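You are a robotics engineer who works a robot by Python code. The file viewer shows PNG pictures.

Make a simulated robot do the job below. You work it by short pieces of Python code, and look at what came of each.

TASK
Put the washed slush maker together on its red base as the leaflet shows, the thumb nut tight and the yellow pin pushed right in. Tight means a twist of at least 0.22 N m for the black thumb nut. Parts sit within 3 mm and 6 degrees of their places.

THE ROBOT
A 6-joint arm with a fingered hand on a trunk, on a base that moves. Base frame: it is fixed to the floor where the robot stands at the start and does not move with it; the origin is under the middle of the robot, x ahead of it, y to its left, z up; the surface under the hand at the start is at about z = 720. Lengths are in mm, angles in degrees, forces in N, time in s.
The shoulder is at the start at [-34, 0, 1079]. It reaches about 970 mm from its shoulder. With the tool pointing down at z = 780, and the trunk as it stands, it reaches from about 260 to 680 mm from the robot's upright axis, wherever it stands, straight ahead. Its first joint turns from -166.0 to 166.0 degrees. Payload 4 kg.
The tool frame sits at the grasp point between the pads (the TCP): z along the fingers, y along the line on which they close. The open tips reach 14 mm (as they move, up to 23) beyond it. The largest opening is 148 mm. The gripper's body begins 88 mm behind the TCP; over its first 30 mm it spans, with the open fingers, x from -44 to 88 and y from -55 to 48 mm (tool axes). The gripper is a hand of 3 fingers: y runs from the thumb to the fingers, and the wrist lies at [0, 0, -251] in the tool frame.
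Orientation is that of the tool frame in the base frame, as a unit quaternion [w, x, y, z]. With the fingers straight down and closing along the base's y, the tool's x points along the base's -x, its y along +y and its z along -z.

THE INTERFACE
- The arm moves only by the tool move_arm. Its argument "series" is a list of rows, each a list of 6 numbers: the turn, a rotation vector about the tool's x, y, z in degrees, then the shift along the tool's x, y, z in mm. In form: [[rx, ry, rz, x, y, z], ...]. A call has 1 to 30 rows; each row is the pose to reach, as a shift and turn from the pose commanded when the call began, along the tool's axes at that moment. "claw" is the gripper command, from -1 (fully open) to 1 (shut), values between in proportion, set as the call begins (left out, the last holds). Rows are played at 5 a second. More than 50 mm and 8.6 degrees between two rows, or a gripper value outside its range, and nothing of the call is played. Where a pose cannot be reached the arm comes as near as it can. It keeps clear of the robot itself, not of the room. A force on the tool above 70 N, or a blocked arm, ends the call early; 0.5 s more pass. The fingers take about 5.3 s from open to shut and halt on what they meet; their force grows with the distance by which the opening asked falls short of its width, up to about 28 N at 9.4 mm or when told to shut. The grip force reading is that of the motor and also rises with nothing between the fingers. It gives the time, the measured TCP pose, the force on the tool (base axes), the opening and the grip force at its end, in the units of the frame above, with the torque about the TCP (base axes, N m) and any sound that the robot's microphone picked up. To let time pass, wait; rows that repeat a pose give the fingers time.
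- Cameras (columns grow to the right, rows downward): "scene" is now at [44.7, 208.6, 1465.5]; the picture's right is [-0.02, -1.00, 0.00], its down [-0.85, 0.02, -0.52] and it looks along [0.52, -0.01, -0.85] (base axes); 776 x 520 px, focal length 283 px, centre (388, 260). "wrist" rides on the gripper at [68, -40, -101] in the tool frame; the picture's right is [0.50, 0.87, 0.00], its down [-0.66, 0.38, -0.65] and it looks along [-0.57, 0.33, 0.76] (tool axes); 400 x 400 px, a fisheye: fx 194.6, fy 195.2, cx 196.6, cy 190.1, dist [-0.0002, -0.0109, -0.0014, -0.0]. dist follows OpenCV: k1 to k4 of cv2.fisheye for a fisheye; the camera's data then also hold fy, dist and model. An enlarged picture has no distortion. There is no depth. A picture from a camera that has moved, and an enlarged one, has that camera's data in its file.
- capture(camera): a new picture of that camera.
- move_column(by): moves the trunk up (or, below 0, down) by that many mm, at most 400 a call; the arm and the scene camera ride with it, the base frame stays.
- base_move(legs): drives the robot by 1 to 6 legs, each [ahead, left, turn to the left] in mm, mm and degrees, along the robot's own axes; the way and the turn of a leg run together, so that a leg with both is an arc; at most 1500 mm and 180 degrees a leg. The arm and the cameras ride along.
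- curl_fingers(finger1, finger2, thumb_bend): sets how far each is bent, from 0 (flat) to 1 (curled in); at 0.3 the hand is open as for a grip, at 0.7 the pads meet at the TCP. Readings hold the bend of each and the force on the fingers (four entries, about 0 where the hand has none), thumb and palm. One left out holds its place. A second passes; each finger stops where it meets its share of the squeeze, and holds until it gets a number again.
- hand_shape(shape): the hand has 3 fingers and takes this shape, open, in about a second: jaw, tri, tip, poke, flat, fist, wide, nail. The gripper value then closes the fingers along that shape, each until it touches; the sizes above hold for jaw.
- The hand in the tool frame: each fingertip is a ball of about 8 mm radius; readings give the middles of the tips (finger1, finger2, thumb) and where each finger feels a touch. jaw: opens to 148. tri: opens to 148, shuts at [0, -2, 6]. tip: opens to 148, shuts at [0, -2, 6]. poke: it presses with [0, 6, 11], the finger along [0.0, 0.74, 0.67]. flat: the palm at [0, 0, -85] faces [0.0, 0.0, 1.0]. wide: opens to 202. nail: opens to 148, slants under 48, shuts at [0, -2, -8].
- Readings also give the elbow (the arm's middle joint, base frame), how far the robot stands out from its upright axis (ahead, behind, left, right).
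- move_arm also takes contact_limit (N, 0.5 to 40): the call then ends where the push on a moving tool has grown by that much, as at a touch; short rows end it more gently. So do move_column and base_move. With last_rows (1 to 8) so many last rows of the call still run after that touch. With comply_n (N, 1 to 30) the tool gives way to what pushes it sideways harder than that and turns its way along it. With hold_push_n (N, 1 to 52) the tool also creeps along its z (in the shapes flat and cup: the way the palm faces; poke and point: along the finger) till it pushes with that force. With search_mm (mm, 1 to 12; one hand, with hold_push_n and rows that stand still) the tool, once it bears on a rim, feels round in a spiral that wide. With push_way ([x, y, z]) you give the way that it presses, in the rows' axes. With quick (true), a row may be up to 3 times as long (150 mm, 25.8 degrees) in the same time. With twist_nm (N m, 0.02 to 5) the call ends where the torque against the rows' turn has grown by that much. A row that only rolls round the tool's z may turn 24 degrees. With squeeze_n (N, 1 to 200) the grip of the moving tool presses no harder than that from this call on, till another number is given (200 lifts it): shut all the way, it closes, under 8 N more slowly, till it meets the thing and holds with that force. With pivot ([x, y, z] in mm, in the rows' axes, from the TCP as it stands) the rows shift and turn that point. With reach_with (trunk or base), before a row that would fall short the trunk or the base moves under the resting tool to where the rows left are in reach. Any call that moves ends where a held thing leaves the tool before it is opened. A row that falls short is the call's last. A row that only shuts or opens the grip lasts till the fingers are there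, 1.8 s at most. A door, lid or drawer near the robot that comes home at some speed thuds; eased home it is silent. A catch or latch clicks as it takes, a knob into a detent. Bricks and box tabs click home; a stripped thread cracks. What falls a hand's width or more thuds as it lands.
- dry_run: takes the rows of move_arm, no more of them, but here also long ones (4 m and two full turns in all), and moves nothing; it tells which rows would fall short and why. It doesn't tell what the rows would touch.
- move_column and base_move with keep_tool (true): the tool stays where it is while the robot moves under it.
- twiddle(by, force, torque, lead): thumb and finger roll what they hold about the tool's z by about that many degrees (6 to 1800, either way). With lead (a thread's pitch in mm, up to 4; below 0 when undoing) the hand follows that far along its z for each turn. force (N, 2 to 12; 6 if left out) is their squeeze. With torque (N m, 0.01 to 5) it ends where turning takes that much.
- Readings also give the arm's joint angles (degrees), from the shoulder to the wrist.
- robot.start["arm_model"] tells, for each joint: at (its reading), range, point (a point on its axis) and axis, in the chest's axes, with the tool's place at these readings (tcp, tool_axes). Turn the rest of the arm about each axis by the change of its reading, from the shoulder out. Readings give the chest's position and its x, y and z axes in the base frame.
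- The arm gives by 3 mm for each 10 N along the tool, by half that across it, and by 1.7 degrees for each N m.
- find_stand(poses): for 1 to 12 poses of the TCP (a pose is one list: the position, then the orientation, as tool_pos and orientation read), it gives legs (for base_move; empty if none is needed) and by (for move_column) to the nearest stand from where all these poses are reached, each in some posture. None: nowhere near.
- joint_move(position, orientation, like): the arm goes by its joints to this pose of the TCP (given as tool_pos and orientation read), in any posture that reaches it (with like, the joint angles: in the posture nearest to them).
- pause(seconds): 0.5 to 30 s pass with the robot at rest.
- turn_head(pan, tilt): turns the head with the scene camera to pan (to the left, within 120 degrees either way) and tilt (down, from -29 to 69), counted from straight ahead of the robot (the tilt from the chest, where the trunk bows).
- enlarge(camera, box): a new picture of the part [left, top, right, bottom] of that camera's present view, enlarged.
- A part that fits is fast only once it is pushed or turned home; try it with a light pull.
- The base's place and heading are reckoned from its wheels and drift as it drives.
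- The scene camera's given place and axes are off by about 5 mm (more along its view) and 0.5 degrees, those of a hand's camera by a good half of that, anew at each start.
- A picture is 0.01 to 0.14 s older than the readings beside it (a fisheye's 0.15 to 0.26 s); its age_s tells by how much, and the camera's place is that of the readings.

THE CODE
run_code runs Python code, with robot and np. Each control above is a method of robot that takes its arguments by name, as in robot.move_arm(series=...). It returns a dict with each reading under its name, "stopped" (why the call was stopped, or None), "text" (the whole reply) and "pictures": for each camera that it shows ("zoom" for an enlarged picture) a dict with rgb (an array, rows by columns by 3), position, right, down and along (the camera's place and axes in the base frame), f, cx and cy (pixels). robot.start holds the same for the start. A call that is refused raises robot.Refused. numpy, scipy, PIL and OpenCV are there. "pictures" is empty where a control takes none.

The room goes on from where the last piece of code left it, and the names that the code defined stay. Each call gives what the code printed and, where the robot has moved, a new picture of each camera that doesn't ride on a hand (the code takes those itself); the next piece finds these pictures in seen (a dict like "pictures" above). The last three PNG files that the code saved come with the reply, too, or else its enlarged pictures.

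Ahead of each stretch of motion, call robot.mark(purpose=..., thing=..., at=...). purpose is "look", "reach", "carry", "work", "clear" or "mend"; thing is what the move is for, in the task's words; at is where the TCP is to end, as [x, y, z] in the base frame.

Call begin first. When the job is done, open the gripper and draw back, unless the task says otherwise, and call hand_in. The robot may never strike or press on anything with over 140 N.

Request:
begin()

```text
The code runs in /workdir/runs/start0.
time: 0.0
tool_pos: [416.9, -51.6, 1096.6]
orientation: [0.0, 0.0, 1.0, 0.0]
force: [0.2, 0.0, 0.2]
torque: [0.02, 0.04, 0.02]
opening: 148.0
grip_force: 0.0
shape: jaw
bend: [0.3, 0.3, 0.3]
finger forces: [0.0, 0.0, 0.0, 0.0, 0.0, 0.0]
fingertips: [[71.2, 41.1, 6.2], [-71.2, 41.4, 5.8], [-0.4, -81.5, 6.5]]
joint angles: [7.4, 3.0, 0.0, 98.9, 1.3, 68.7, -97.8]
elbow: [85.7, -7.7, 1439.0]
trunk travel left (down, up): [-231.0, 86.0]
robot x, y, heading: [-3.4, 1.5, 0.2]
stands out: [499.0, 300.0, 336.0, 260.0]
chest position: [-63.8, 0.2, 1083.0]
chest axes: [[0.9862, 0.0, -0.1655], [0.0, 1.0, 0.0], [0.1655, 0.0, 0.9862]]
head pan, tilt: [-1.2, 58.6]
at 0 s; pictures: scene
```

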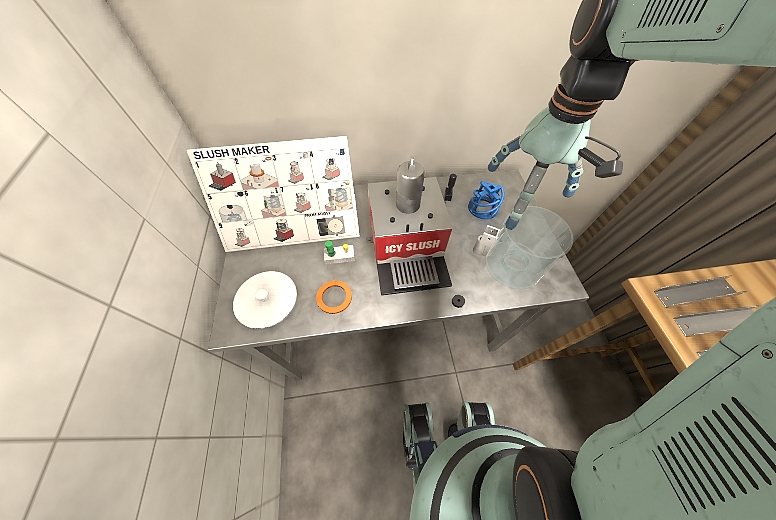

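```python
from PIL import Image
def sv(p,name): Image.fromarray(p['rgb']).save(name)
r=robot.enlarge(camera='scene',box=[180,130,370,260]); sv(r['pictures']['zoom'],'a.png')
print(r['pictures']['zoom']['rgb'].shape, r['text'])
r=robot.enlarge(camera='scene',box=[350,140,590,320]); sv(r['pictures']['zoom'],'b.png')
r=robot.enlarge(camera='scene',box=[220,225,380,335]); sv(r['pictures']['zoom'],'c.png')
print(robot.start.keys()); print(robot.start['arm_model'])
```

```text
(520, 776, 3) 4.00 times; it has an f, cx and cy of its own
dict_keys(['stopped', 'text', 'time', 'tool_pos', 'orientation', 'force', 'torque', 'opening', 'grip_force', 'shape', 'bend', 'finger forces', 'fingertips', 'joint angles', 'elbow', 'trunk travel left (down, up)', 'robot x, y, heading', 'stands out', 'chest position', 'chest axes', 'head pan, tilt', 'pictures', 'arm_model'])
{'at': [7.4, 2.98, 0.0, 98.88, 1.28, 68.72, -97.77], 'range': [[-164.0, 164.0], [-84.0, 118.0], [0.0, 0.0], [2.0, 147.0], [-164.0, 164.0], [-115.0, 115.0], [-172.0, 172.0]], 'point': [[30.0, 0.0, -167.5], [30.0, 0.0, 0.0], [35.8, -0.8, 112.2], [86.9, -7.4, 371.9], [202.0, -22.3, 386.4], [430.1, -52.0, 338.1], [441.7, -52.0, 269.1]], 'axis': [[0.0, 0.0, -1.0], [0.1288, 0.9917, 0.0], [0.0, 0.0, 0.0], [0.1288, 0.9917, 0.0], [0.9705, -0.1261, -0.2055], [0.1333, 0.9908, 0.0218], [0.1651, -0.0005, -0.9863]], 'slides': [False, False, False, False, False, False, False], 'tcp': [471.5, -52.1, 90.9], 'tool_axes': [[-0.9863, -0.0001, -0.1651], [0.0, 1.0, -0.0005], [0.1651, -0.0005, -0.9863]]}
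at 0 s; pictures: a.png, b.png, c.png
```

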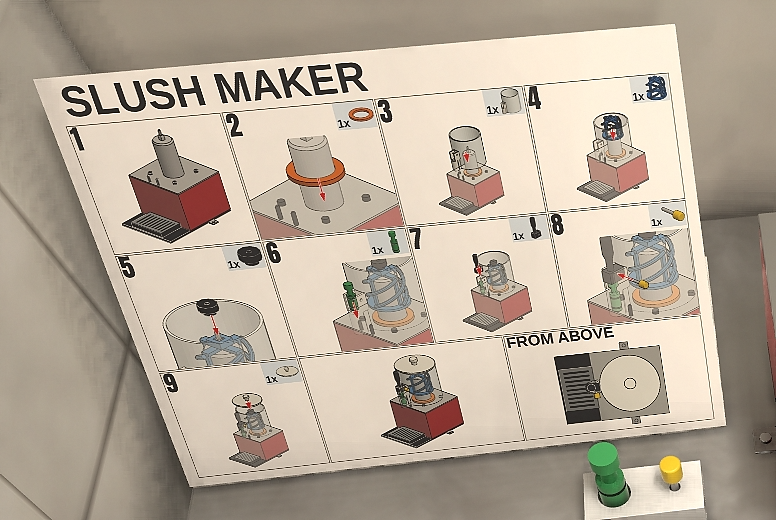

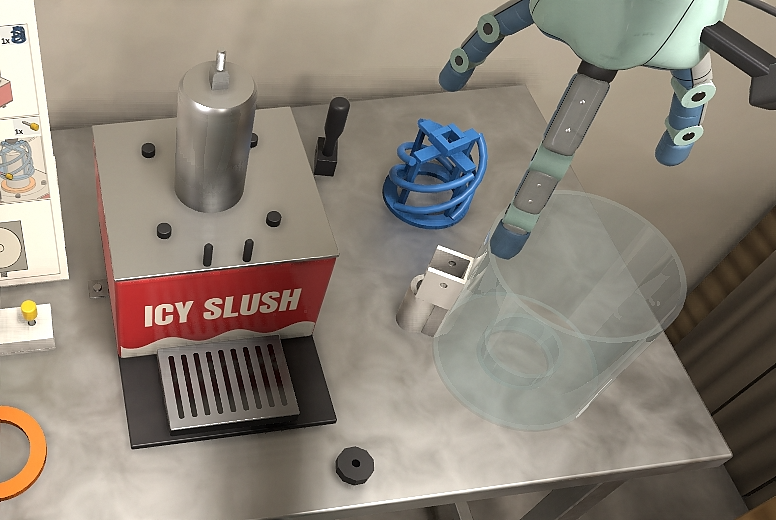

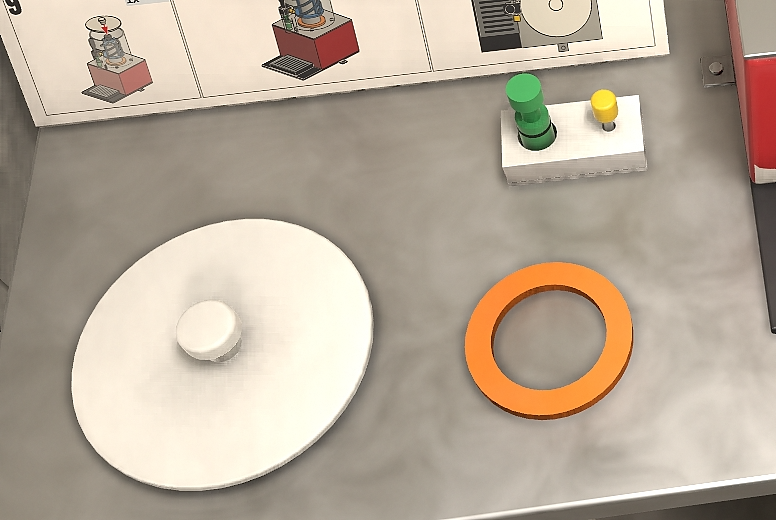

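```python
def zoom(box,name=None,cam='scene'):
    r=robot.enlarge(camera=cam,box=box); p=r['pictures']['zoom']
    if name: sv(p,name)
    return p
zoom([192,150,282,210],'a.png');zoom([270,142,360,202],'b.png');zoom([200,180,290,240],'c.png');
```

```text
at 0 s; pictures: a.png, b.png, c.png
```

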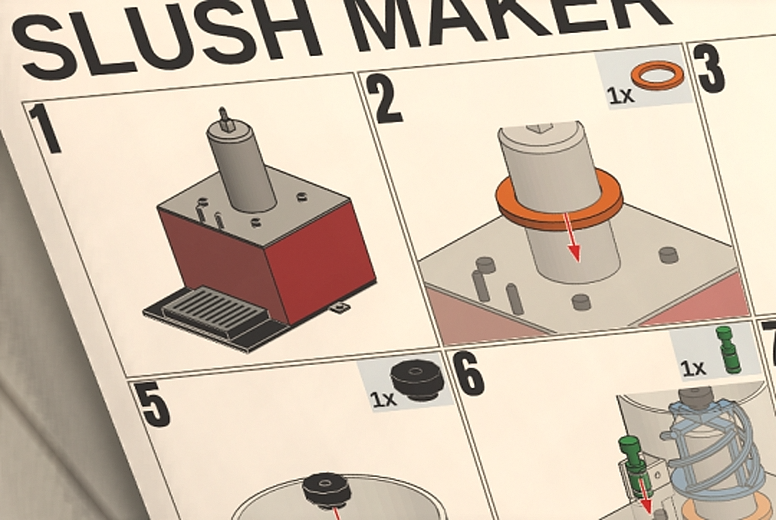

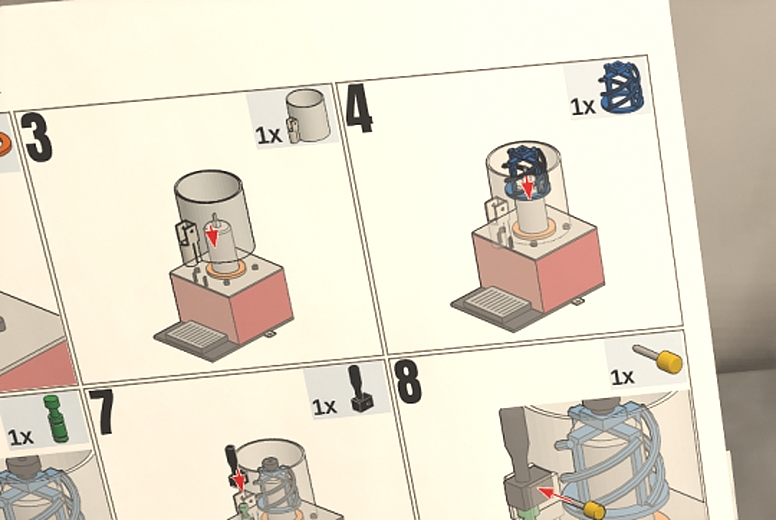

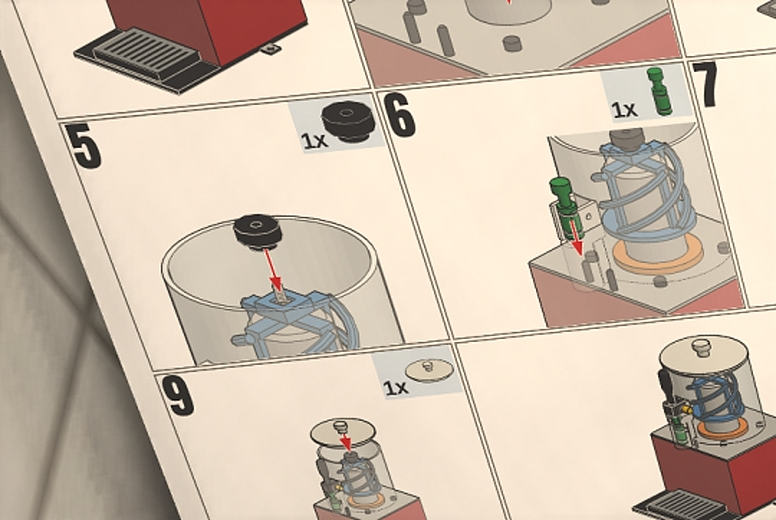

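```python
zoom([243,182,297,218],'a.png');zoom([280,175,355,225],'b.png');zoom([265,200,355,260],'c.png');
```

```text
at 0 s; pictures: a.png, b.png, c.png
```

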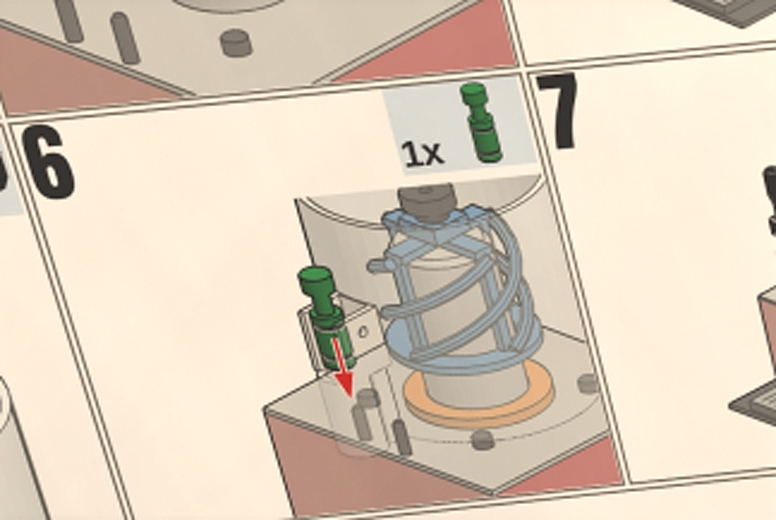

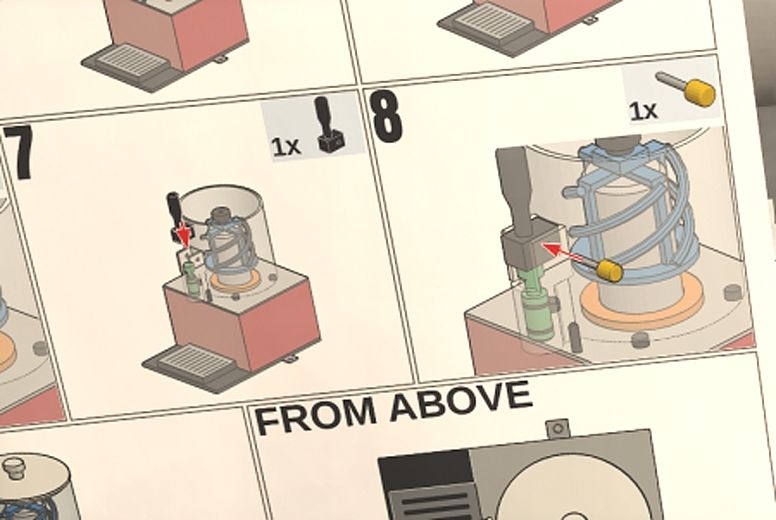

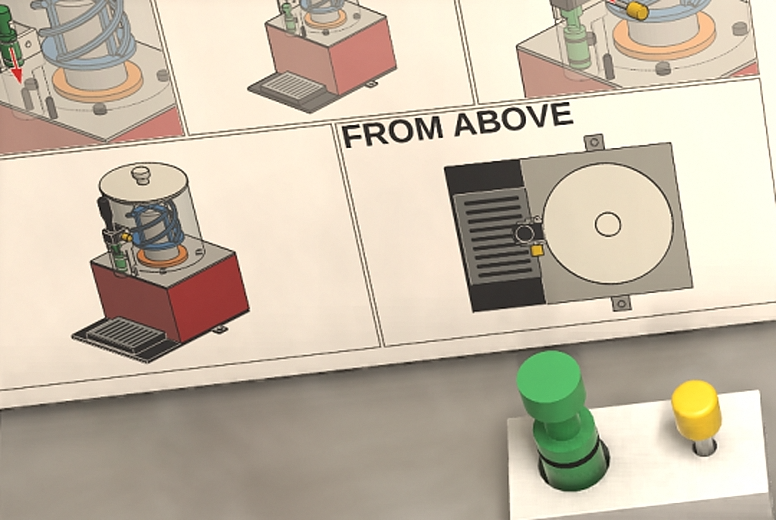

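```python
Z={}
Z['base']=zoom([360,148,480,228],'a.png');Z['aug']=zoom([430,165,520,225],'b.png');Z['bowl']=zoom([460,200,590,295],'c.png');
for k,p in Z.items(): print(k,{a:b for a,b in p.items() if a!='rgb'})
S0=robot.start['pictures']['scene']; print({a:b for a,b in S0.items() if a!='rgb'})
```

```text
base {'position': array([  44.7,  208.6, 1465.5]), 'right': array([-0.0204, -0.9998,  0.    ]), 'down': array([-0.853 ,  0.0174, -0.5217]), 'along': array([ 0.5216, -0.0106, -0.8531]), 'f': 1829.6, 'cx': 181.1, 'cy': 725.6, 'age_s': 0.05}
aug {'position': array([  44.7,  208.6, 1465.5]), 'right': array([-0.0204, -0.9998,  0.    ]), 'down': array([-0.853 ,  0.0174, -0.5217]), 'along': array([ 0.5216, -0.0106, -0.8531]), 'f': 2439.5, 'cx': -362.1, 'cy': 820.4, 'age_s': 0.05}
bowl {'position': array([  44.7,  208.6, 1465.5]), 'right': array([-0.0204, -0.9998,  0.    ]), 'down': array([-0.853 ,  0.0174, -0.5217]), 'along': array([ 0.5216, -0.0106, -0.8531]), 'f': 1548.7, 'cx': -361.9, 'cy': 328.4, 'age_s': 0.05}
{'position': array([  44.7,  208.6, 1465.5]), 'right': array([-0.0204, -0.9998,  0.    ]), 'down': array([-0.853 ,  0.0174, -0.5217]), 'along': array([ 0.5216, -0.0106, -0.8531]), 'f': 282.9, 'cx': 388.0, 'cy': 260.0, 'age_s': 0.05}
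at 0 s; pictures: a.png, b.png, c.png
```

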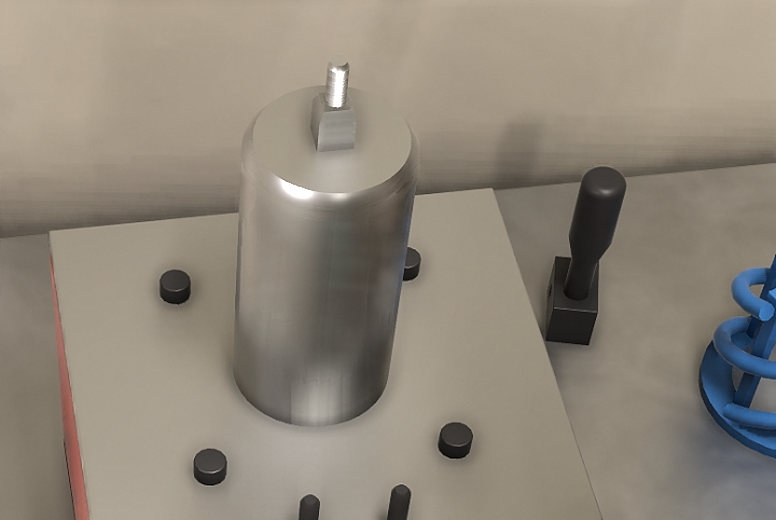

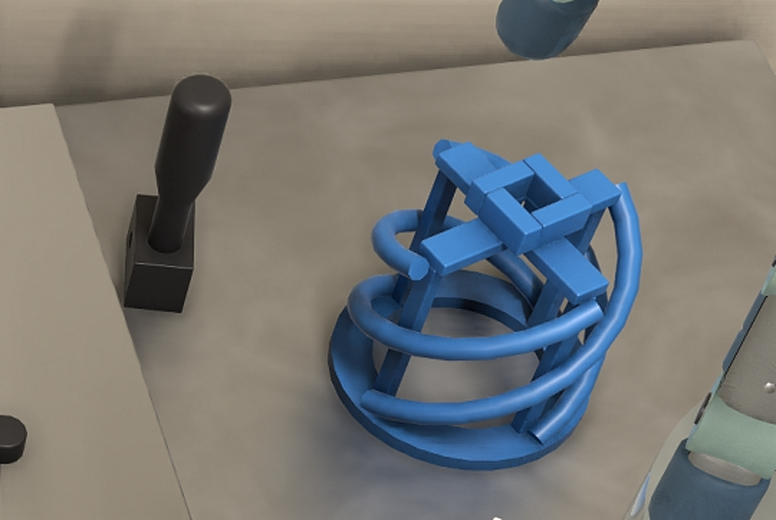

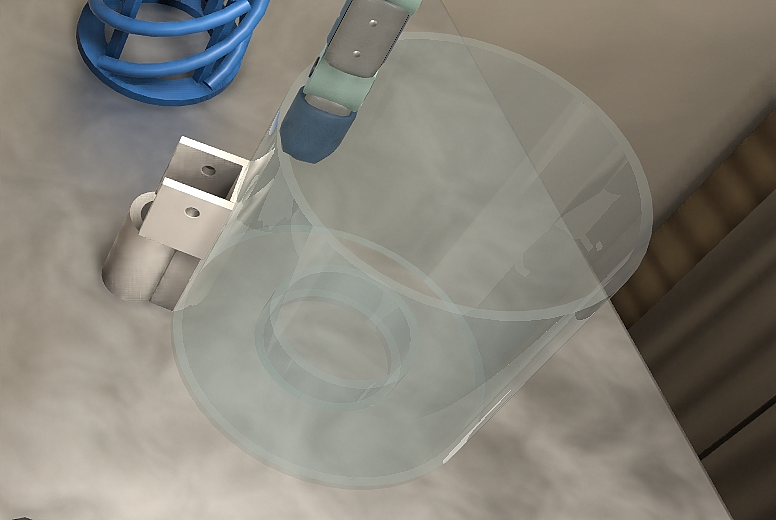

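```python
r=robot.capture(camera='wrist');W0=r['pictures']['wrist'];print({a:b for a,b in W0.items() if a!='rgb'})
Image.fromarray(W0['rgb']).resize((800,800)).save('a.png')
```

```text
{'position': array([ 347.3,  -91.3, 1195.6]), 'right': array([-4.996e-01,  8.663e-01, -1.000e-04]), 'down': array([0.6557, 0.3781, 0.6535]), 'along': array([ 0.5661,  0.3265, -0.7569]), 'f': 194.6, 'cx': 196.6, 'cy': 190.1, 'fy': 195.2, 'dist': array([-0.0002, -0.0109, -0.0014, -0.    ]), 'model': 'fisheye', 'age_s': 0.215}
at 0 s; pictures: a.png
```

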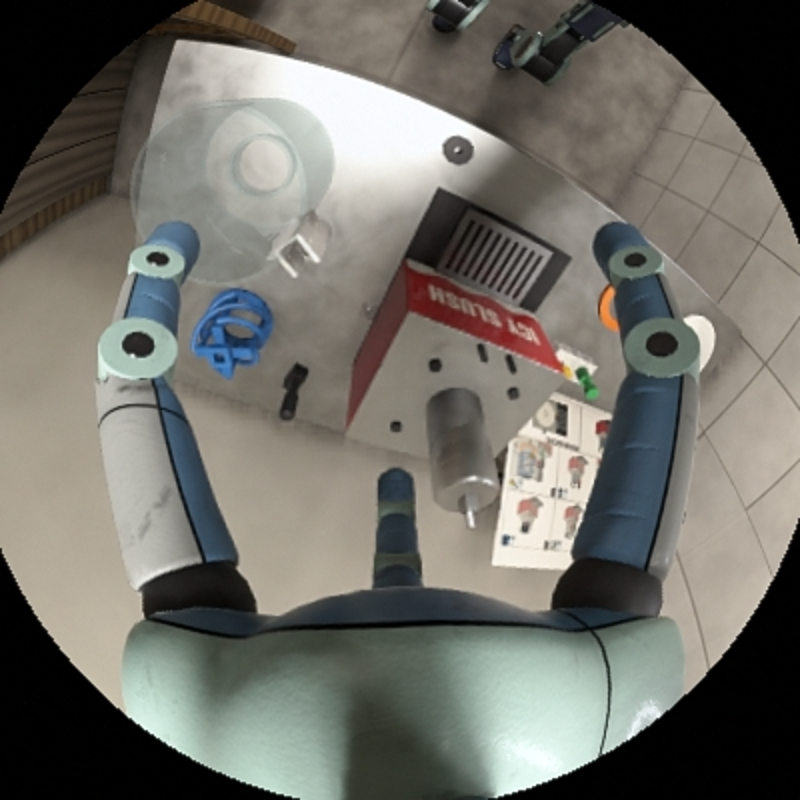

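```python
Z['wbase']=zoom([165,140,295,270],'a.png','wrist');Z['waug']=zoom([85,130,165,215],'b.png','wrist');Z['wbowl']=zoom([60,35,180,155],'c.png','wrist');
for k in ['wbase','waug','wbowl']: print(k,Z[k]['rgb'].shape,{a:b for a,b in Z[k].items() if a!='rgb'})
```

```text
wbase (400, 400, 3) {'position': array([ 347.3,  -91.3, 1195.6]), 'right': array([-4.996e-01,  8.663e-01, -1.000e-04]), 'down': array([0.6557, 0.3781, 0.6535]), 'along': array([ 0.5661,  0.3265, -0.7569]), 'f': 519.9, 'cx': 90.8, 'cy': 150.0, 'age_s': 0.215}
waug (400, 400, 3) {'position': array([ 347.3,  -91.3, 1195.6]), 'right': array([-4.996e-01,  8.663e-01, -1.000e-04]), 'down': array([0.6557, 0.3781, 0.6535]), 'along': array([ 0.5661,  0.3265, -0.7569]), 'f': 786.4, 'cx': 528.9, 'cy': 284.9, 'age_s': 0.215}
wbowl (400, 400, 3) {'position': array([ 347.3,  -91.3, 1195.6]), 'right': array([-4.996e-01,  8.663e-01, -1.000e-04]), 'down': array([0.6557, 0.3781, 0.6535]), 'along': array([ 0.5661,  0.3265, -0.7569]), 'f': 329.1, 'cx': 417.2, 'cy': 459.8, 'age_s': 0.215}
at 0 s; pictures: a.png, b.png, c.png
```

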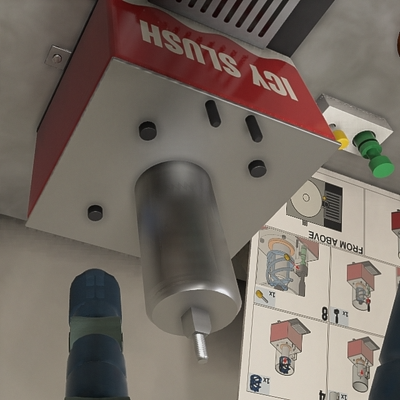

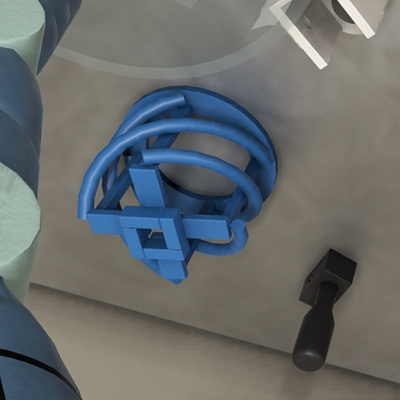

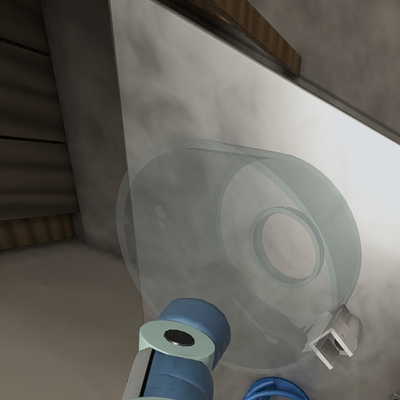

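```python
import cv2
from scipy.spatial.transform import Rotation as Rot, Slerp
from scipy.optimize import least_squares
np.set_printoptions(precision=1,suppress=True,linewidth=160)
def ray(p,u,v):
    d=p['along']+p['right']*(u-p['cx'])/p['f']+p['down']*(v-p['cy'])/p['f']
    return np.array(p['position'],float),d/np.linalg.norm(d)
def onz(p,u,v,z):
    o,d=ray(p,u,v); return o+d*(z-o[2])/d[2]
def proj(p,X):
    X=np.atleast_2d(X)-p['position']; z=X@p['along']
    return np.stack([p['cx']+p['f']*(X@p['right'])/z,p['cy']+p['f']*(X@p['down'])/z],1)
def tri(*obs):
    A=np.zeros((3,3));b=np.zeros(3);rs=[]
    for p,u,v in obs:
        o,d=ray(p,u,v);M=np.eye(3)-np.outer(d,d);A+=M;b+=M@o;rs.append((o,M))
    X=np.linalg.solve(A,b);return X,np.array([np.linalg.norm(M@(X-o)) for o,M in rs])
B,WB=Z['base'],Z['wbase']
for n,a,b in [('stud top',(338,66),(202,361)),('pad FR',(455,434),(148,132)),('pad FL',(210,461),(258,170)),('pinL',(309,498),(257,139)),('pinR',(400,488),(215,124)),('cornerBR',(492,188),(26,226))]:
    print(n,*tri((B,*a),(WB,*b)))
A_,WA=Z['aug'],Z['waug']
for n,a,b in [('lever top',(202,92),(308,360)),('aug hub',(530,192),(152,240)),('arm end',(421,243),(160,168)),('lever bottom FR',(181,311),(331,248)),('lever bottom FL',(125,307),(357,263))]:
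    print(n,*tri((A_,*a),(WA,*b)))
Z['ring']=zoom([290,267,380,327],'a.png');Z['plg']=zoom([300,225,375,275],'b.png');Z['nut']=zoom([425,275,500,325],'c.png')
```

```text
stud top [ 598.   139.9 1023.3] [2. 2.]
pad FR [554.   81.6 866. ] [0.2 0.2]
pad FL [540.3 186.4 867.7] [0. 0.]
pinL [505.  147.8 886.1] [0.1 0.1]
pinR [509.9 110.8 885.5] [0. 0.]
cornerBR [713.3  47.5 859.2] [1.7 1.7]
lever top [774.9 -24.8 807.5] [1.4 1.4]
aug hub [ 731.7 -146.9  795.3] [1.9 1.9]
arm end [ 827.7 -173.2  641.8] [20.6 20.6]
lever bottom FR [760.5 -34.7 701.3] [1.4 1.4]
lever bottom FL [763.2 -11.2 702. ] [1.9 1.9]
at 0 s; pictures: a.png, b.png, c.png
```

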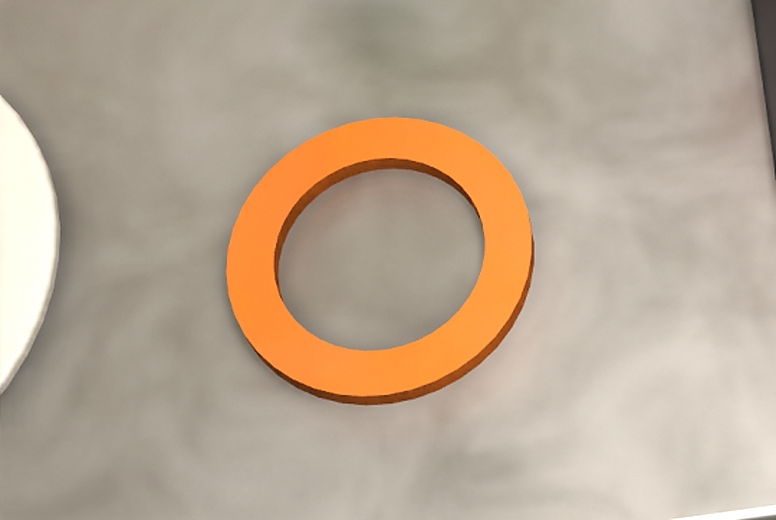

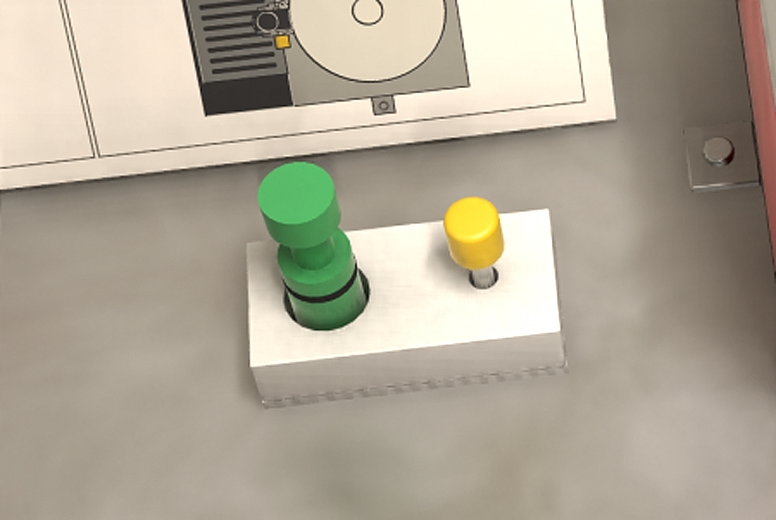

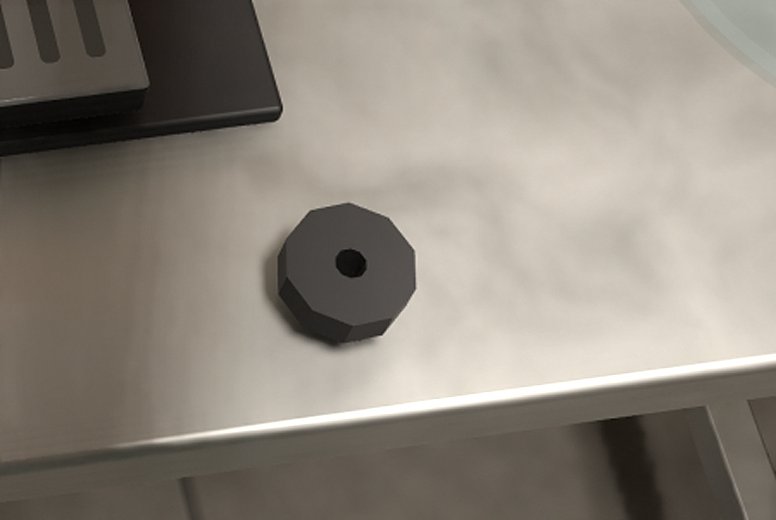

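```python
for n,u,v,z in [('edgeL',208,348,715),('edgeR',587,297,715),('backR',513,168,715),('lid',262,293,745),('ring',334,296,722),('plg',328,244,780),('pin',346,246,760),('nut',458,300,735),('bowl',516,264,715),('aug',484,207,715),('lever',448,198,715),('wheelL',418,403,100),('wheelR',478,402,100),('body',490,425,400),('legL',296,377,0),('legR',490,348,0),('stool leg',515,366,0),('stool corner',623,281,750)]:
    print(n,onz(S0,u,v,z))
Z['wnut']=zoom([210,55,250,95],'a.png','wrist')
Z['wtray']=zoom([200,85,300,185],'b.png','wrist')
Z['hand']=zoom([470,90,680,235],'c.png')
```

```text
edgeL [243.7 675.  715. ]
edgeR [ 367.  -371.1  715. ]
backR [ 912.2 -294.4  715. ]
lid [384.6 552.9 745. ]
ring [381.8 356.1 722. ]
plg [522.6 375.5 780. ]
pin [528.1 325.4 760. ]
nut [356.8   7.2 735. ]
bowl [ 481.1 -195.   715. ]
aug [ 714.8 -142.3  715. ]
lever [760.1 -21.5 715. ]
wheelL [152.6  76.8 100. ]
wheelR [ 151.2 -183.2  100. ]
body [  60.1 -123.7  400. ]
legL [285.3 649.7   0. ]
legR [ 403.9 -319.2    0. ]
stool leg [ 314.2 -424.4    0. ]
stool corner [ 398.8 -465.2  750. ]
at 0 s; pictures: a.png, b.png, c.png
```

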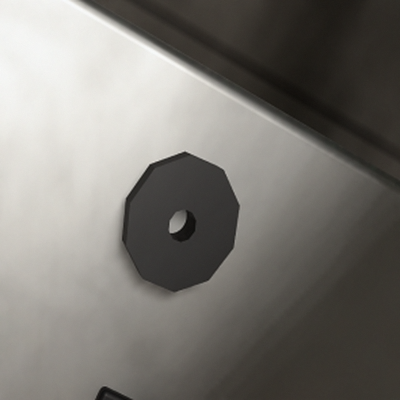

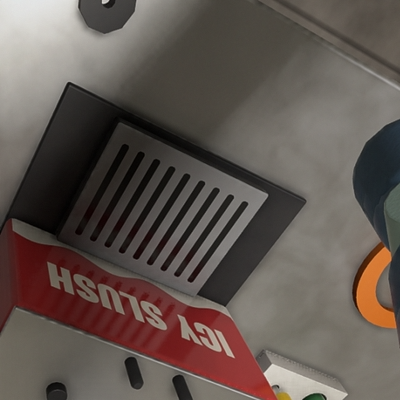

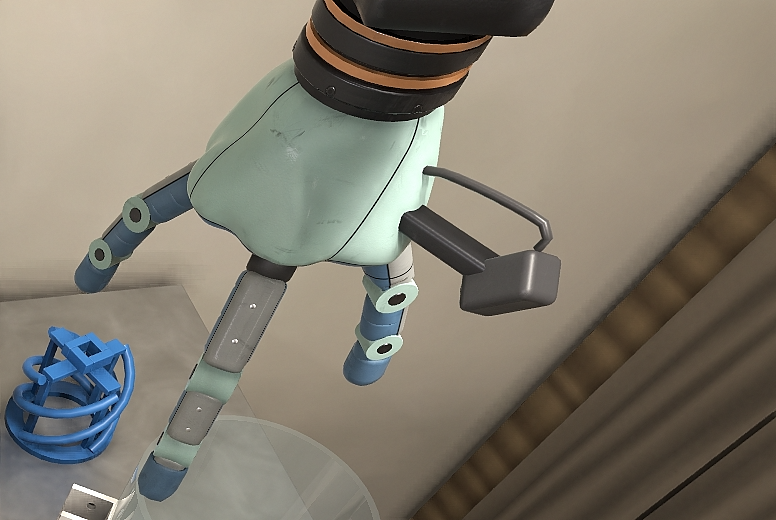

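```python
def Rq(q): return Rot.from_quat([q[1],q[2],q[3],q[0]]).as_matrix()
def qR(R):
    x,y,z,w=Rot.from_matrix(R).as_quat(); return [w,x,y,z]
def pose(r): return np.array(r['tool_pos'],float),Rq(r['orientation'])
def fray(p,u,v):
    K=np.array([[p['f'],0,p['cx']],[0,p['fy'],p['cy']],[0,0,1]])
    x,y=cv2.fisheye.undistortPoints(np.array([[[u,v]]],float),K,np.array(p['dist'],float))[0,0]
    d=p['along']+x*p['right']+y*p['down'];return p['position'],d/np.linalg.norm(d)
st=robot.start;P0,R0=pose(st)
print(st['orientation'],st['tool_pos'])
tips=np.array(st['fingertips'])@R0.T+P0
im=Z['hand']['rgb'].copy()
for X in tips:
    u,v=proj(Z['hand'],X)[0];rr=8*Z['hand']['f']/((X-Z['hand']['position'])@Z['hand']['along'])
    cv2.circle(im,(int(u),int(v)),int(rr),(255,0,0),1)
Image.fromarray(im).save('a.png')
# joints of thumb (left in wrist pic), plane x_tool=0
for n,u,v,ang in [('th mid',138,344,-90),('th dist',157,259,-90),('th tip',175,243,-90),('th base',198,600,-90),('f1 mid',662,343,30),('f1 dist',636,260,30),('f1 tip',617,243,30),('f1 base',606,595,30)]:
    o,d=fray(W0,u/2,v/2);o=R0.T@(o-P0);d=R0.T@d
    nrm=np.array([-np.sin(np.radians(ang)),np.cos(np.radians(ang)),0]);X=o-d*(o@nrm)/(d@nrm);print(n,X,np.hypot(*X[:2]).round(1))
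def Rdown(yaw): return Rot.from_euler('z',yaw,degrees=True).as_matrix()@np.diag([-1.,1,-1])
for ps in [[[382,356,725],[523,375,770],[357,7,725],[481,-195,870],[715,-142,800],[760,-21,810],[590,140,1210],[385,553,740]]]:
    print(robot.find_stand(poses=[p+qR(Rdown(0)) for p in ps]))
```

```text
[0.0, 0.0, 1.0, 0.0] [416.9, -51.6, 1096.6]
th mid [  0.  -70.2 -33.6] 70.2
th dist [  0.  -84.6   2.5] 84.6
th tip [  0.  -84.7  15.5] 84.7
th base [  0.  -37.2 -83.7] 37.2
f1 mid [ 63.9  36.9 -35.6] 73.8
f1 dist [74.8 43.2 -0.1] 86.4
f1 tip [75.  43.3 13.4] 86.6
f1 base [ 35.5  20.5 -83.9] 40.9
{'stopped': None, 'text': 'legs: [[150.0, 150.0, 0.0]]\nby: 0.0', 'legs': [[150.0, 150.0, 0.0]], 'by': 0.0, 'pictures': {}}
at 0 s; pictures: scene, a.png
```

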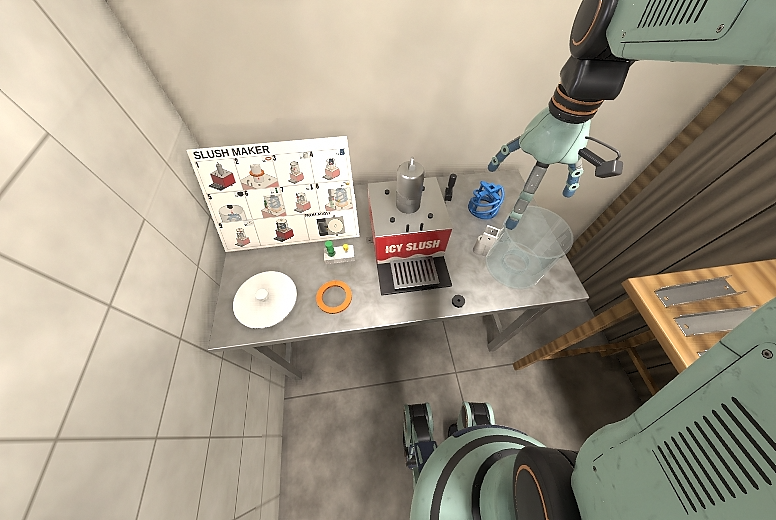

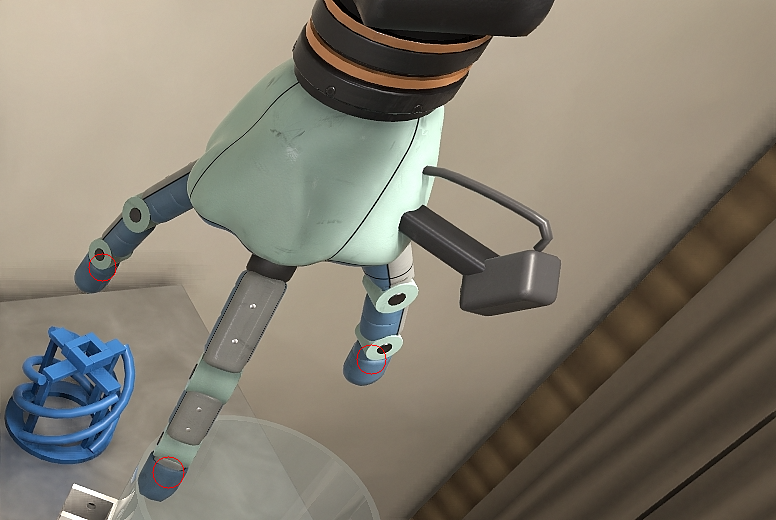

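```python
def svb(p,name,s=2):
    im=Image.fromarray(p['rgb']);im.resize((im.width*s,im.height*s),Image.BICUBIC).save(name)
def up(p,s=2):
    q=dict(p);q['rgb']=cv2.resize(p['rgb'],None,fx=s,fy=s,interpolation=cv2.INTER_CUBIC);q['f']=p['f']*s;q['cx']=p['cx']*s;q['cy']=p['cy']*s;return q
def wz(box,name=None):
    p=up(zoom(box,None,'wrist'))
    if name: sv(p,name)
    return p
Z['spout']=zoom([460,218,523,260],'a.png')
Z['wspout']=wz([125,95,180,150],'b.png')
p=wz([55,95,135,195]);im=p['rgb'].copy()
for X in tips:
    u,v=proj(p,X)[0];rr=8*p['f']/((X-p['position'])@p['along'])
    cv2.circle(im,(int(u),int(v)),int(rr),(255,0,0),1)
Image.fromarray(im).save('c.png')
```

```text
at 0 s; pictures: a.png, b.png, c.png
```

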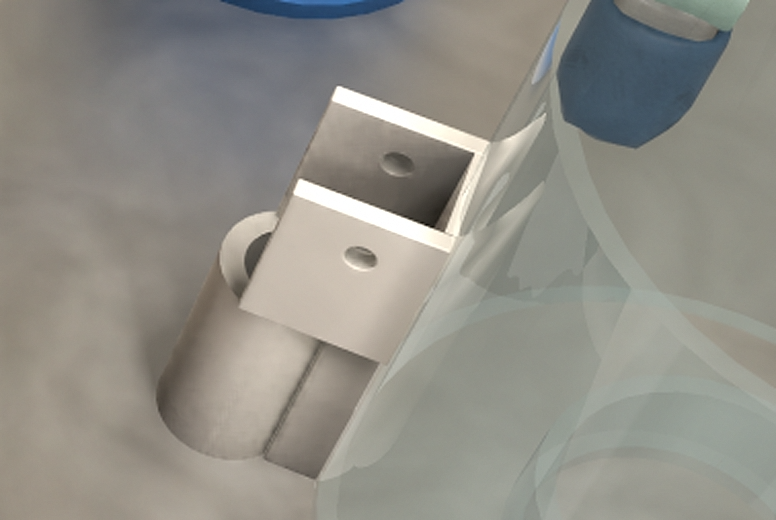

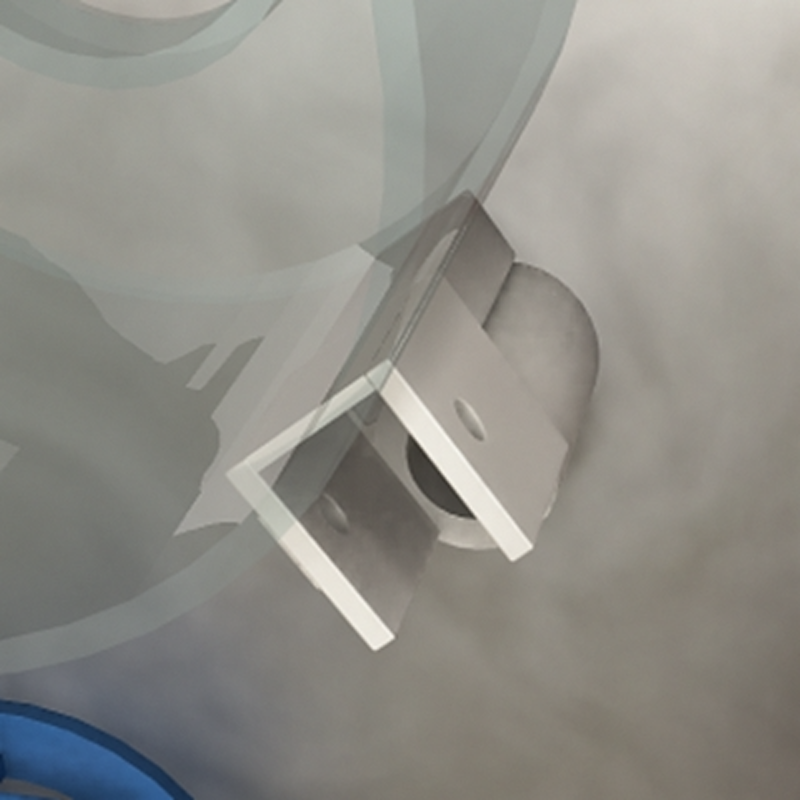

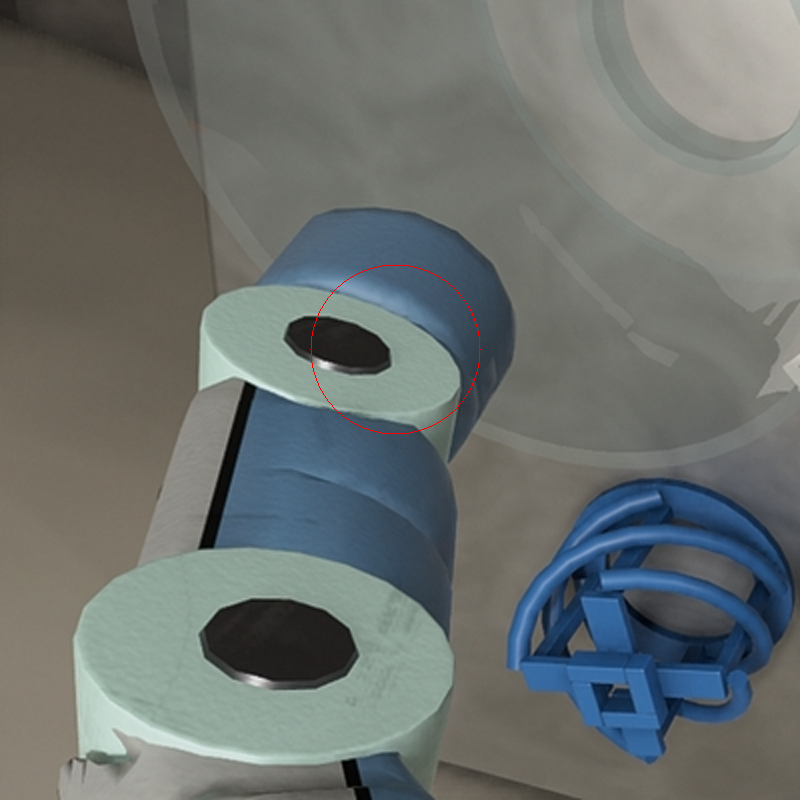

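```python
S,W=Z['spout'],Z['wspout']
pts={}
for n,a,b in [('near front out',(294,194),(532,547)),('near front in',(299,179),(515,561)),('far front in',(334,101),(394,637)),('far front out',(339,87),(377,652)),('near back out',(450,251),(387,360)),('far back out',(490,141),(228,473)),('hole near',(360,258),(470,419)),('hole far in',(397,164),(336,513)),('cheek bottom front',(240,305),(568,447)),('cheek bottom back',(386,362),(442,277)),('neck bottom back',(316,478),(472,191)),('neck bottom front',(265,457),(514,259))]:
    X,e=tri((S,*a),(W,*b));pts[n]=X;print(n,X,e)
print(tri((Z['nut'],351,263),(Z['wnut'],182,225)))
AM=robot.start['arm_model'];JI=[0,1,3,4,5,6]
def fk(q):
    R=np.eye(3);t=np.zeros(3);ps=[]
    for k,i in enumerate(JI):
        a=np.array(AM['axis'][i]);p=np.array(AM['point'][i]);ps.append(R@p+t)
        Ri=Rot.from_rotvec(a/np.linalg.norm(a)*np.radians(q[k]-AM['at'][i])).as_matrix()
        t=R@(p-Ri@p)+t;R=R@Ri
    return R@np.array(AM['tcp'])+t,R@np.array(AM['tool_axes']).T,ps
LO=np.array([AM['range'][i][0] for i in JI]);HI=np.array([AM['range'][i][1] for i in JI])
def ik(P,R,q0,cp,ca):
    Pc=ca@(np.array(P)-cp);Rc=ca@R
    def f(q):
        p,r,_=fk(q);return np.r_[p-Pc,Rot.from_matrix(r@Rc.T).as_rotvec()*300]
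    s=least_squares(f,np.clip(q0,LO+.1,HI-.1),bounds=(LO,HI));return s.x,np.linalg.norm(s.fun)
ca=np.array(st['chest axes']);cp0=np.array(st['chest position']);q0=np.array([st['joint angles'][i] for i in JI])
for sh in [(120,100),(140,110),(150,150)]:
    print(sh)
    for n,P,y in [('ring',[382,356,730],-30),('nut',[357,7,735],-90),('bowl',[481,-195,870],-145),('aug',[725,-142,800],-90),('augup',[725,-142,900],-90),('lever',[770,-21,810],-30),('over',[595,140,1220],-23),('lid',[385,553,750],-30)]:
        q,e=ik(P,Rdown(y),np.array([0,10,90,0,70,-90-y]),cp0+[*sh,0],ca);print('  ',n,q,round(e,1))
```

```text
near front out [528.6 -77.3 810.3] [0. 0.]
near front in [532.1 -78.8 811.4] [0.1 0.1]
far front in [556.6 -92.3 809.8] [0.3 0.3]
far front out [560.3 -94.  810.6] [0.5 0.5]
near back out [ 511.2 -110.3  810.2] [0.4 0.4]
far back out [ 543.4 -127.3  809.3] [0.5 0.5]
hole near [519.  -94.9 797.2] [0.3 0.3]
hole far in [ 546.7 -109.5  797. ] [0.1 0.1]
cheek bottom front [528.5 -77.2 765. ] [0.2 0.2]
cheek bottom back [ 511.1 -109.3  765.2] [0. 0.]
neck bottom back [ 516.8 -112.4  702.2] [0.6 0.6]
neck bottom front [ 524.4 -100.4  701.7] [0. 0.]
(array([358.2,   2.4, 728.1]), array([0.8, 0.8]))
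(120, 100)
   ring [-39.7  38.1 124.5 -31.3  11.7  10. ] 0.0
   nut [ 18.3  32.5 143.1 -32.8  -5.5  14.6] 0.0
   bowl [ 37.6  27.2 105.9   9.1  39.7  10.7] 0.0
   aug [ 20.9  59.2  50.3   3.8  61.6 -22.5] 0.0
   augup [ 21.4  51.7  48.7   3.7  70.8 -22.3] 0.0
   lever [ 10.1  60.6  44.6   1.8  65.4 -70.8] 0.0
   over [ -5.2  11.1  66.4  -0.9  92.9 -61.9] 0.0
   lid [-55.8  48.1  93.7 -14.3  33.6   7.4] 0.0
(140, 110)
   ring [-40.4  37.2 128.5 -41.4   9.3  21. ] 0.0
   nut [ 21.4  32.6 145.6 -26.   -7.9   4.7] 0.0
   bowl [ 40.1  26.4 108.    9.8  38.8   7.7] 0.0
   aug [ 22.3  56.2  57.    4.2  58.  -24.3] 0.0
   augup [ 22.8  48.3  55.6   4.   67.3 -24.1] 0.0
   lever [ 11.3  56.5  53.5   2.1  60.7 -72.2] 0.0
   over [ -4.1   7.4  71.8  -0.7  91.2 -63. ] 0.0
   lid [-56.9  46.5  98.2 -15.6  31.   10.1] 0.0
(150, 150)
   ring [-36.4  35.7 134.4 -68.3   6.1  44.3] 0.0
   nut [ 29.5  33.2 144.1 -39.6  -7.3  10.2] 0.0
   bowl [ 44.4  28.9 103.9  10.2  40.8   3.3] 0.0
   aug [ 25.8  57.8  54.    4.8  59.7 -27.9] 0.0
   augup [ 26.4  50.1  52.5   4.5  68.9 -27.7] 0.0
   lever [ 14.8  56.4  53.9   2.8  60.5 -76. ] 0.0
   over [  1.4   5.5  74.4   0.2  90.5 -68.4] 0.0
   lid [-55.4  43.  106.9 -18.2  25.8  11.5] 0.0
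at 0 s; pictures: none, as the robot has not moved
```

```python
def Raxes(z,x):
    z=np.array(z,float);z/=np.linalg.norm(z);x=np.array(x,float);x-=z*(x@z);x/=np.linalg.norm(x);return np.stack([x,np.cross(z,x),z],1)
def Rz(a): return Rot.from_euler('z',a,degrees=True).as_matrix()
def dirv(a): return np.array([np.cos(np.radians(a)),np.sin(np.radians(a)),0])
for sh in [(80,0),(100,0),(100,-40),(110,0)]:
    print(sh)
    for n,P,y in [('ring',[382,356,730],-30),('nut',[357,4,735],-90),('nutup',[357,4,800],-90),('bowl',[481,-195,870],-145),('aug',[728,-145,800],-90),('augup',[728,-145,1000],-90),('lever',[774,-24,810],-30),('leverup',[774,-24,930],-30),('over',[595,140,1220],-23),('lid',[385,553,750],-30)]:
        q,e=ik(P,Rdown(y),np.array([0,10,90,0,70,-90-y]),cp0+[*sh,0],ca);print('  ',n,q,round(e,1))
    for roll in [0,120,240]:
        q,e=ik([505,70,965],Raxes(dirv(97.5),[0,0,1])@Rz(roll),np.array([20,30,100,-80,100,0]),cp0+[*sh,0],ca);print('  pin',roll,q,round(e,1))
        q,e=ik([505,70,965],Raxes(dirv(97.5),[0,0,1])@Rz(roll),np.array([20,30,100,80,100,0]),cp0+[*sh,0],ca);print('  pin',roll,q,round(e,1))
```

```text
(80, 0)
   ring [-45.7  44.8 105.  -16.6  24.4   0.5] 0.0
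   nut [ -0.7  32.3 139.    8.1  -0.8  -7.5] 0.0
   nutup [ -0.7  19.9 141.1  -0.7   9.4   1.4] 0.0
   bowl [ 24.8  24.3 109.4   6.5  37.8  25.3] 0.0
   aug [ 12.1  62.3  42.9   2.2  65.4 -12.9] 0.0
   augup [ 12.7  54.2  26.3   2.1  90.3 -12.5] 0.0
   lever [  1.9  76.1  12.1   0.3  81.9 -61.9] 3.7
   leverup [  2.   66.6  12.1   0.3  90.7 -61.9] 9.1
   over [-16.3  23.2  47.7  -2.7  99.9 -51.3] 0.0
   lid [-57.9  61.5  63.2 -10.4  50.6   4.2] 0.0
  pin 0 [ 19.5  47.1  96.8  67.  104.4 -66.6] 0.0
  pin 0 [ 19.5  47.1  96.8  67.  104.4 -66.6] 0.0
  pin 120 [ 19.5  47.1  96.8  67.  104.4  53.4] 0.0
  pin 120 [ 19.5  47.1  96.8  67.  104.4  53.4] 0.0
  pin 240 [ 19.6  47.1  97.6  67.  104.3 172. ] 5.4
  pin 240 [  18.3   48.3   87.8   66.8  106.8 -172. ] 55.6
(100, 0)
   ring [-47.3  44.  107.9 -18.4  22.7   4. ] 0.0
   nut [ -0.7  32.  142.3   1.8  -3.9  -1. ] 0.0
   nutup [ -0.7  18.9 144.6  -1.    6.9   1.7] 0.0
   bowl [ 25.9  22.5 113.1   7.1  36.   23.7] 0.0
   aug [ 12.5  57.6  53.    2.4  60.1 -13.5] 0.0
   augup [ 13.1  46.3  42.    2.2  82.5 -13.2] 0.0
   lever [  2.   64.8  35.6   0.4  70.1 -62.1] 0.0
   leverup [  2.   58.2  29.2   0.3  83.1 -62. ] 0.0
   over [-17.   18.8  55.1  -2.8  97.  -50.6] 0.0
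   lid [-59.3  60.1  66.9 -10.9  48.7   6.3] 0.0
  pin 0 [ 20.3  45.7 101.   65.7 103.7 -69.4] 0.0
  pin 0 [ 20.3  45.7 101.   65.7 103.7 -69.4] 0.0
  pin 120 [ 20.3  45.7 101.   65.7 103.7  50.6] 0.0
  pin 120 [ 20.3  45.7 101.   65.7 103.7  50.6] 0.0
  pin 240 [ 20.3  45.7 101.   65.7 103.7 170.6] 0.0
  pin 240 [  18.8   46.2   91.3   65.5  106.2 -172. ] 66.7
(100, -40)
   ring [-50.3  46.7 101.3 -16.4  26.9   4.7] 0.0
   nut [ -8.2  32.1 141.8  21.9  -3.6 -13.8] 0.0
   nutup [ -8.5  19.2 144.1 -10.9   7.5  19.2] 0.0
   bowl [ 21.1  20.6 116.3   6.1  34.4  29.2] 0.0
   aug [ 9.1 56.  56.2  1.8 58.4 -9.9] 0.0
   augup [ 9.6 44.  46.1  1.6 80.4 -9.7] 0.0
   lever [ -1.3  64.7  35.8  -0.2  70.  -58.7] 0.0
   leverup [ -1.3  58.1  29.4  -0.2  82.9 -58.7] 0.0
   over [-21.5  21.6  50.9  -3.5  98.7 -46.3] 0.0
   lid [-61.1  66.4  53.3 -10.1  56.    6.4] 0.0
  pin 0 [ 16.   44.5 103.8  69.2 101.  -70. ] 0.0
  pin 0 [ 16.   44.5 103.8  69.2 101.  -70. ] 0.0
  pin 120 [ 16.   44.5 103.8  69.2 101.   50. ] 0.0
  pin 120 [ 16.   44.5 103.8  69.2 101.   50. ] 0.0
  pin 240 [ 16.   44.5 103.8  69.2 101.  170. ] 0.0
  pin 240 [  14.5   44.6   94.    68.   102.9 -172. ] 68.0
(110, 0)
   ring [-48.2  43.6 109.3 -19.3  21.9   5.8] 0.0
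   nut [ -0.7  32.  144.    1.3  -5.5  -0.5] 0.0
   nutup [ -0.8  18.5 146.3  -1.3   5.7   2. ] 0.0
   bowl [ 26.4  21.6 115.    7.4  35.1  22.8] 0.0
   aug [ 12.6  55.6  57.2   2.5  57.9 -13.8] 0.0
   augup [ 13.3  43.5  47.3   2.2  79.9 -13.5] 0.0
   lever [  2.   61.6  42.4   0.4  66.5 -62.1] 0.0
   leverup [  2.1  54.1  37.6   0.4  78.8 -62.1] 0.0
   over [-17.4  16.7  58.4  -2.8  95.8 -50.2] 0.0
   lid [-60.1  59.5  68.5 -11.2  47.8   7.3] 0.0
  pin 0 [ 20.6  45.  103.   65.1 103.3 -70.7] 0.0
  pin 0 [ 20.6  45.  103.   65.1 103.3 -70.7] 0.0
  pin 120 [ 20.7  45.  103.1  65.1 103.3  49.3] 0.0
  pin 120 [ 20.7  45.  103.1  65.1 103.3  49.3] 0.0
  pin 240 [ 20.6  45.  103.   65.1 103.3 169.3] 0.0
  pin 240 [  19.    45.2   93.    64.8  105.8 -172. ] 72.1
at 0 s; pictures: none, as the robot has not moved
```

```python
robot.mark(purpose='reach',thing='orange seal ring',at=[382,356,730])
r=robot.base_move(legs=[[105,0,0]]);print(r['text']);last=r
r=robot.capture(camera='wrist');svb(r['pictures']['wrist'],'a.png');print(r.keys())
```

```text
time: 1.7
tool_pos: [525.2, -51.3, 1095.8]
orientation: [0.0, 0.0, 1.0, 0.0]
force: [0.3, -0.8, 0.9]
torque: [0.0, -0.02, 0.0]
opening: 148.0
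grip_force: 0.0
shape: jaw
bend: [0.3, 0.3, 0.3]
finger forces: [0.0, 0.1, 0.0, 0.0, 0.0, 0.1]
fingertips: [[71.2, 41.1, 6.2], [-71.2, 41.4, 5.8], [-0.4, -81.5, 6.5]]
joint angles: [7.4, 3.0, 0.0, 98.9, 1.3, 68.7, -97.8]
elbow: [189.9, -7.3, 1436.8]
trunk travel left (down, up): [-231.0, 86.0]
robot x, y, heading: [106.7, -3.3, 0.2]
stands out: [499.0, 301.0, 336.0, 260.0]
chest position: [44.2, 0.5, 1083.8]
chest axes: [[0.9863, 0.0024, -0.1651], [-0.0024, 1.0, 0.0], [0.1651, 0.0004, 0.9863]]
head pan, tilt: [-1.2, 58.6]
dict_keys(['stopped', 'text', 'taken', 'pictures'])
at 2 s; pictures: scene, a.png
```

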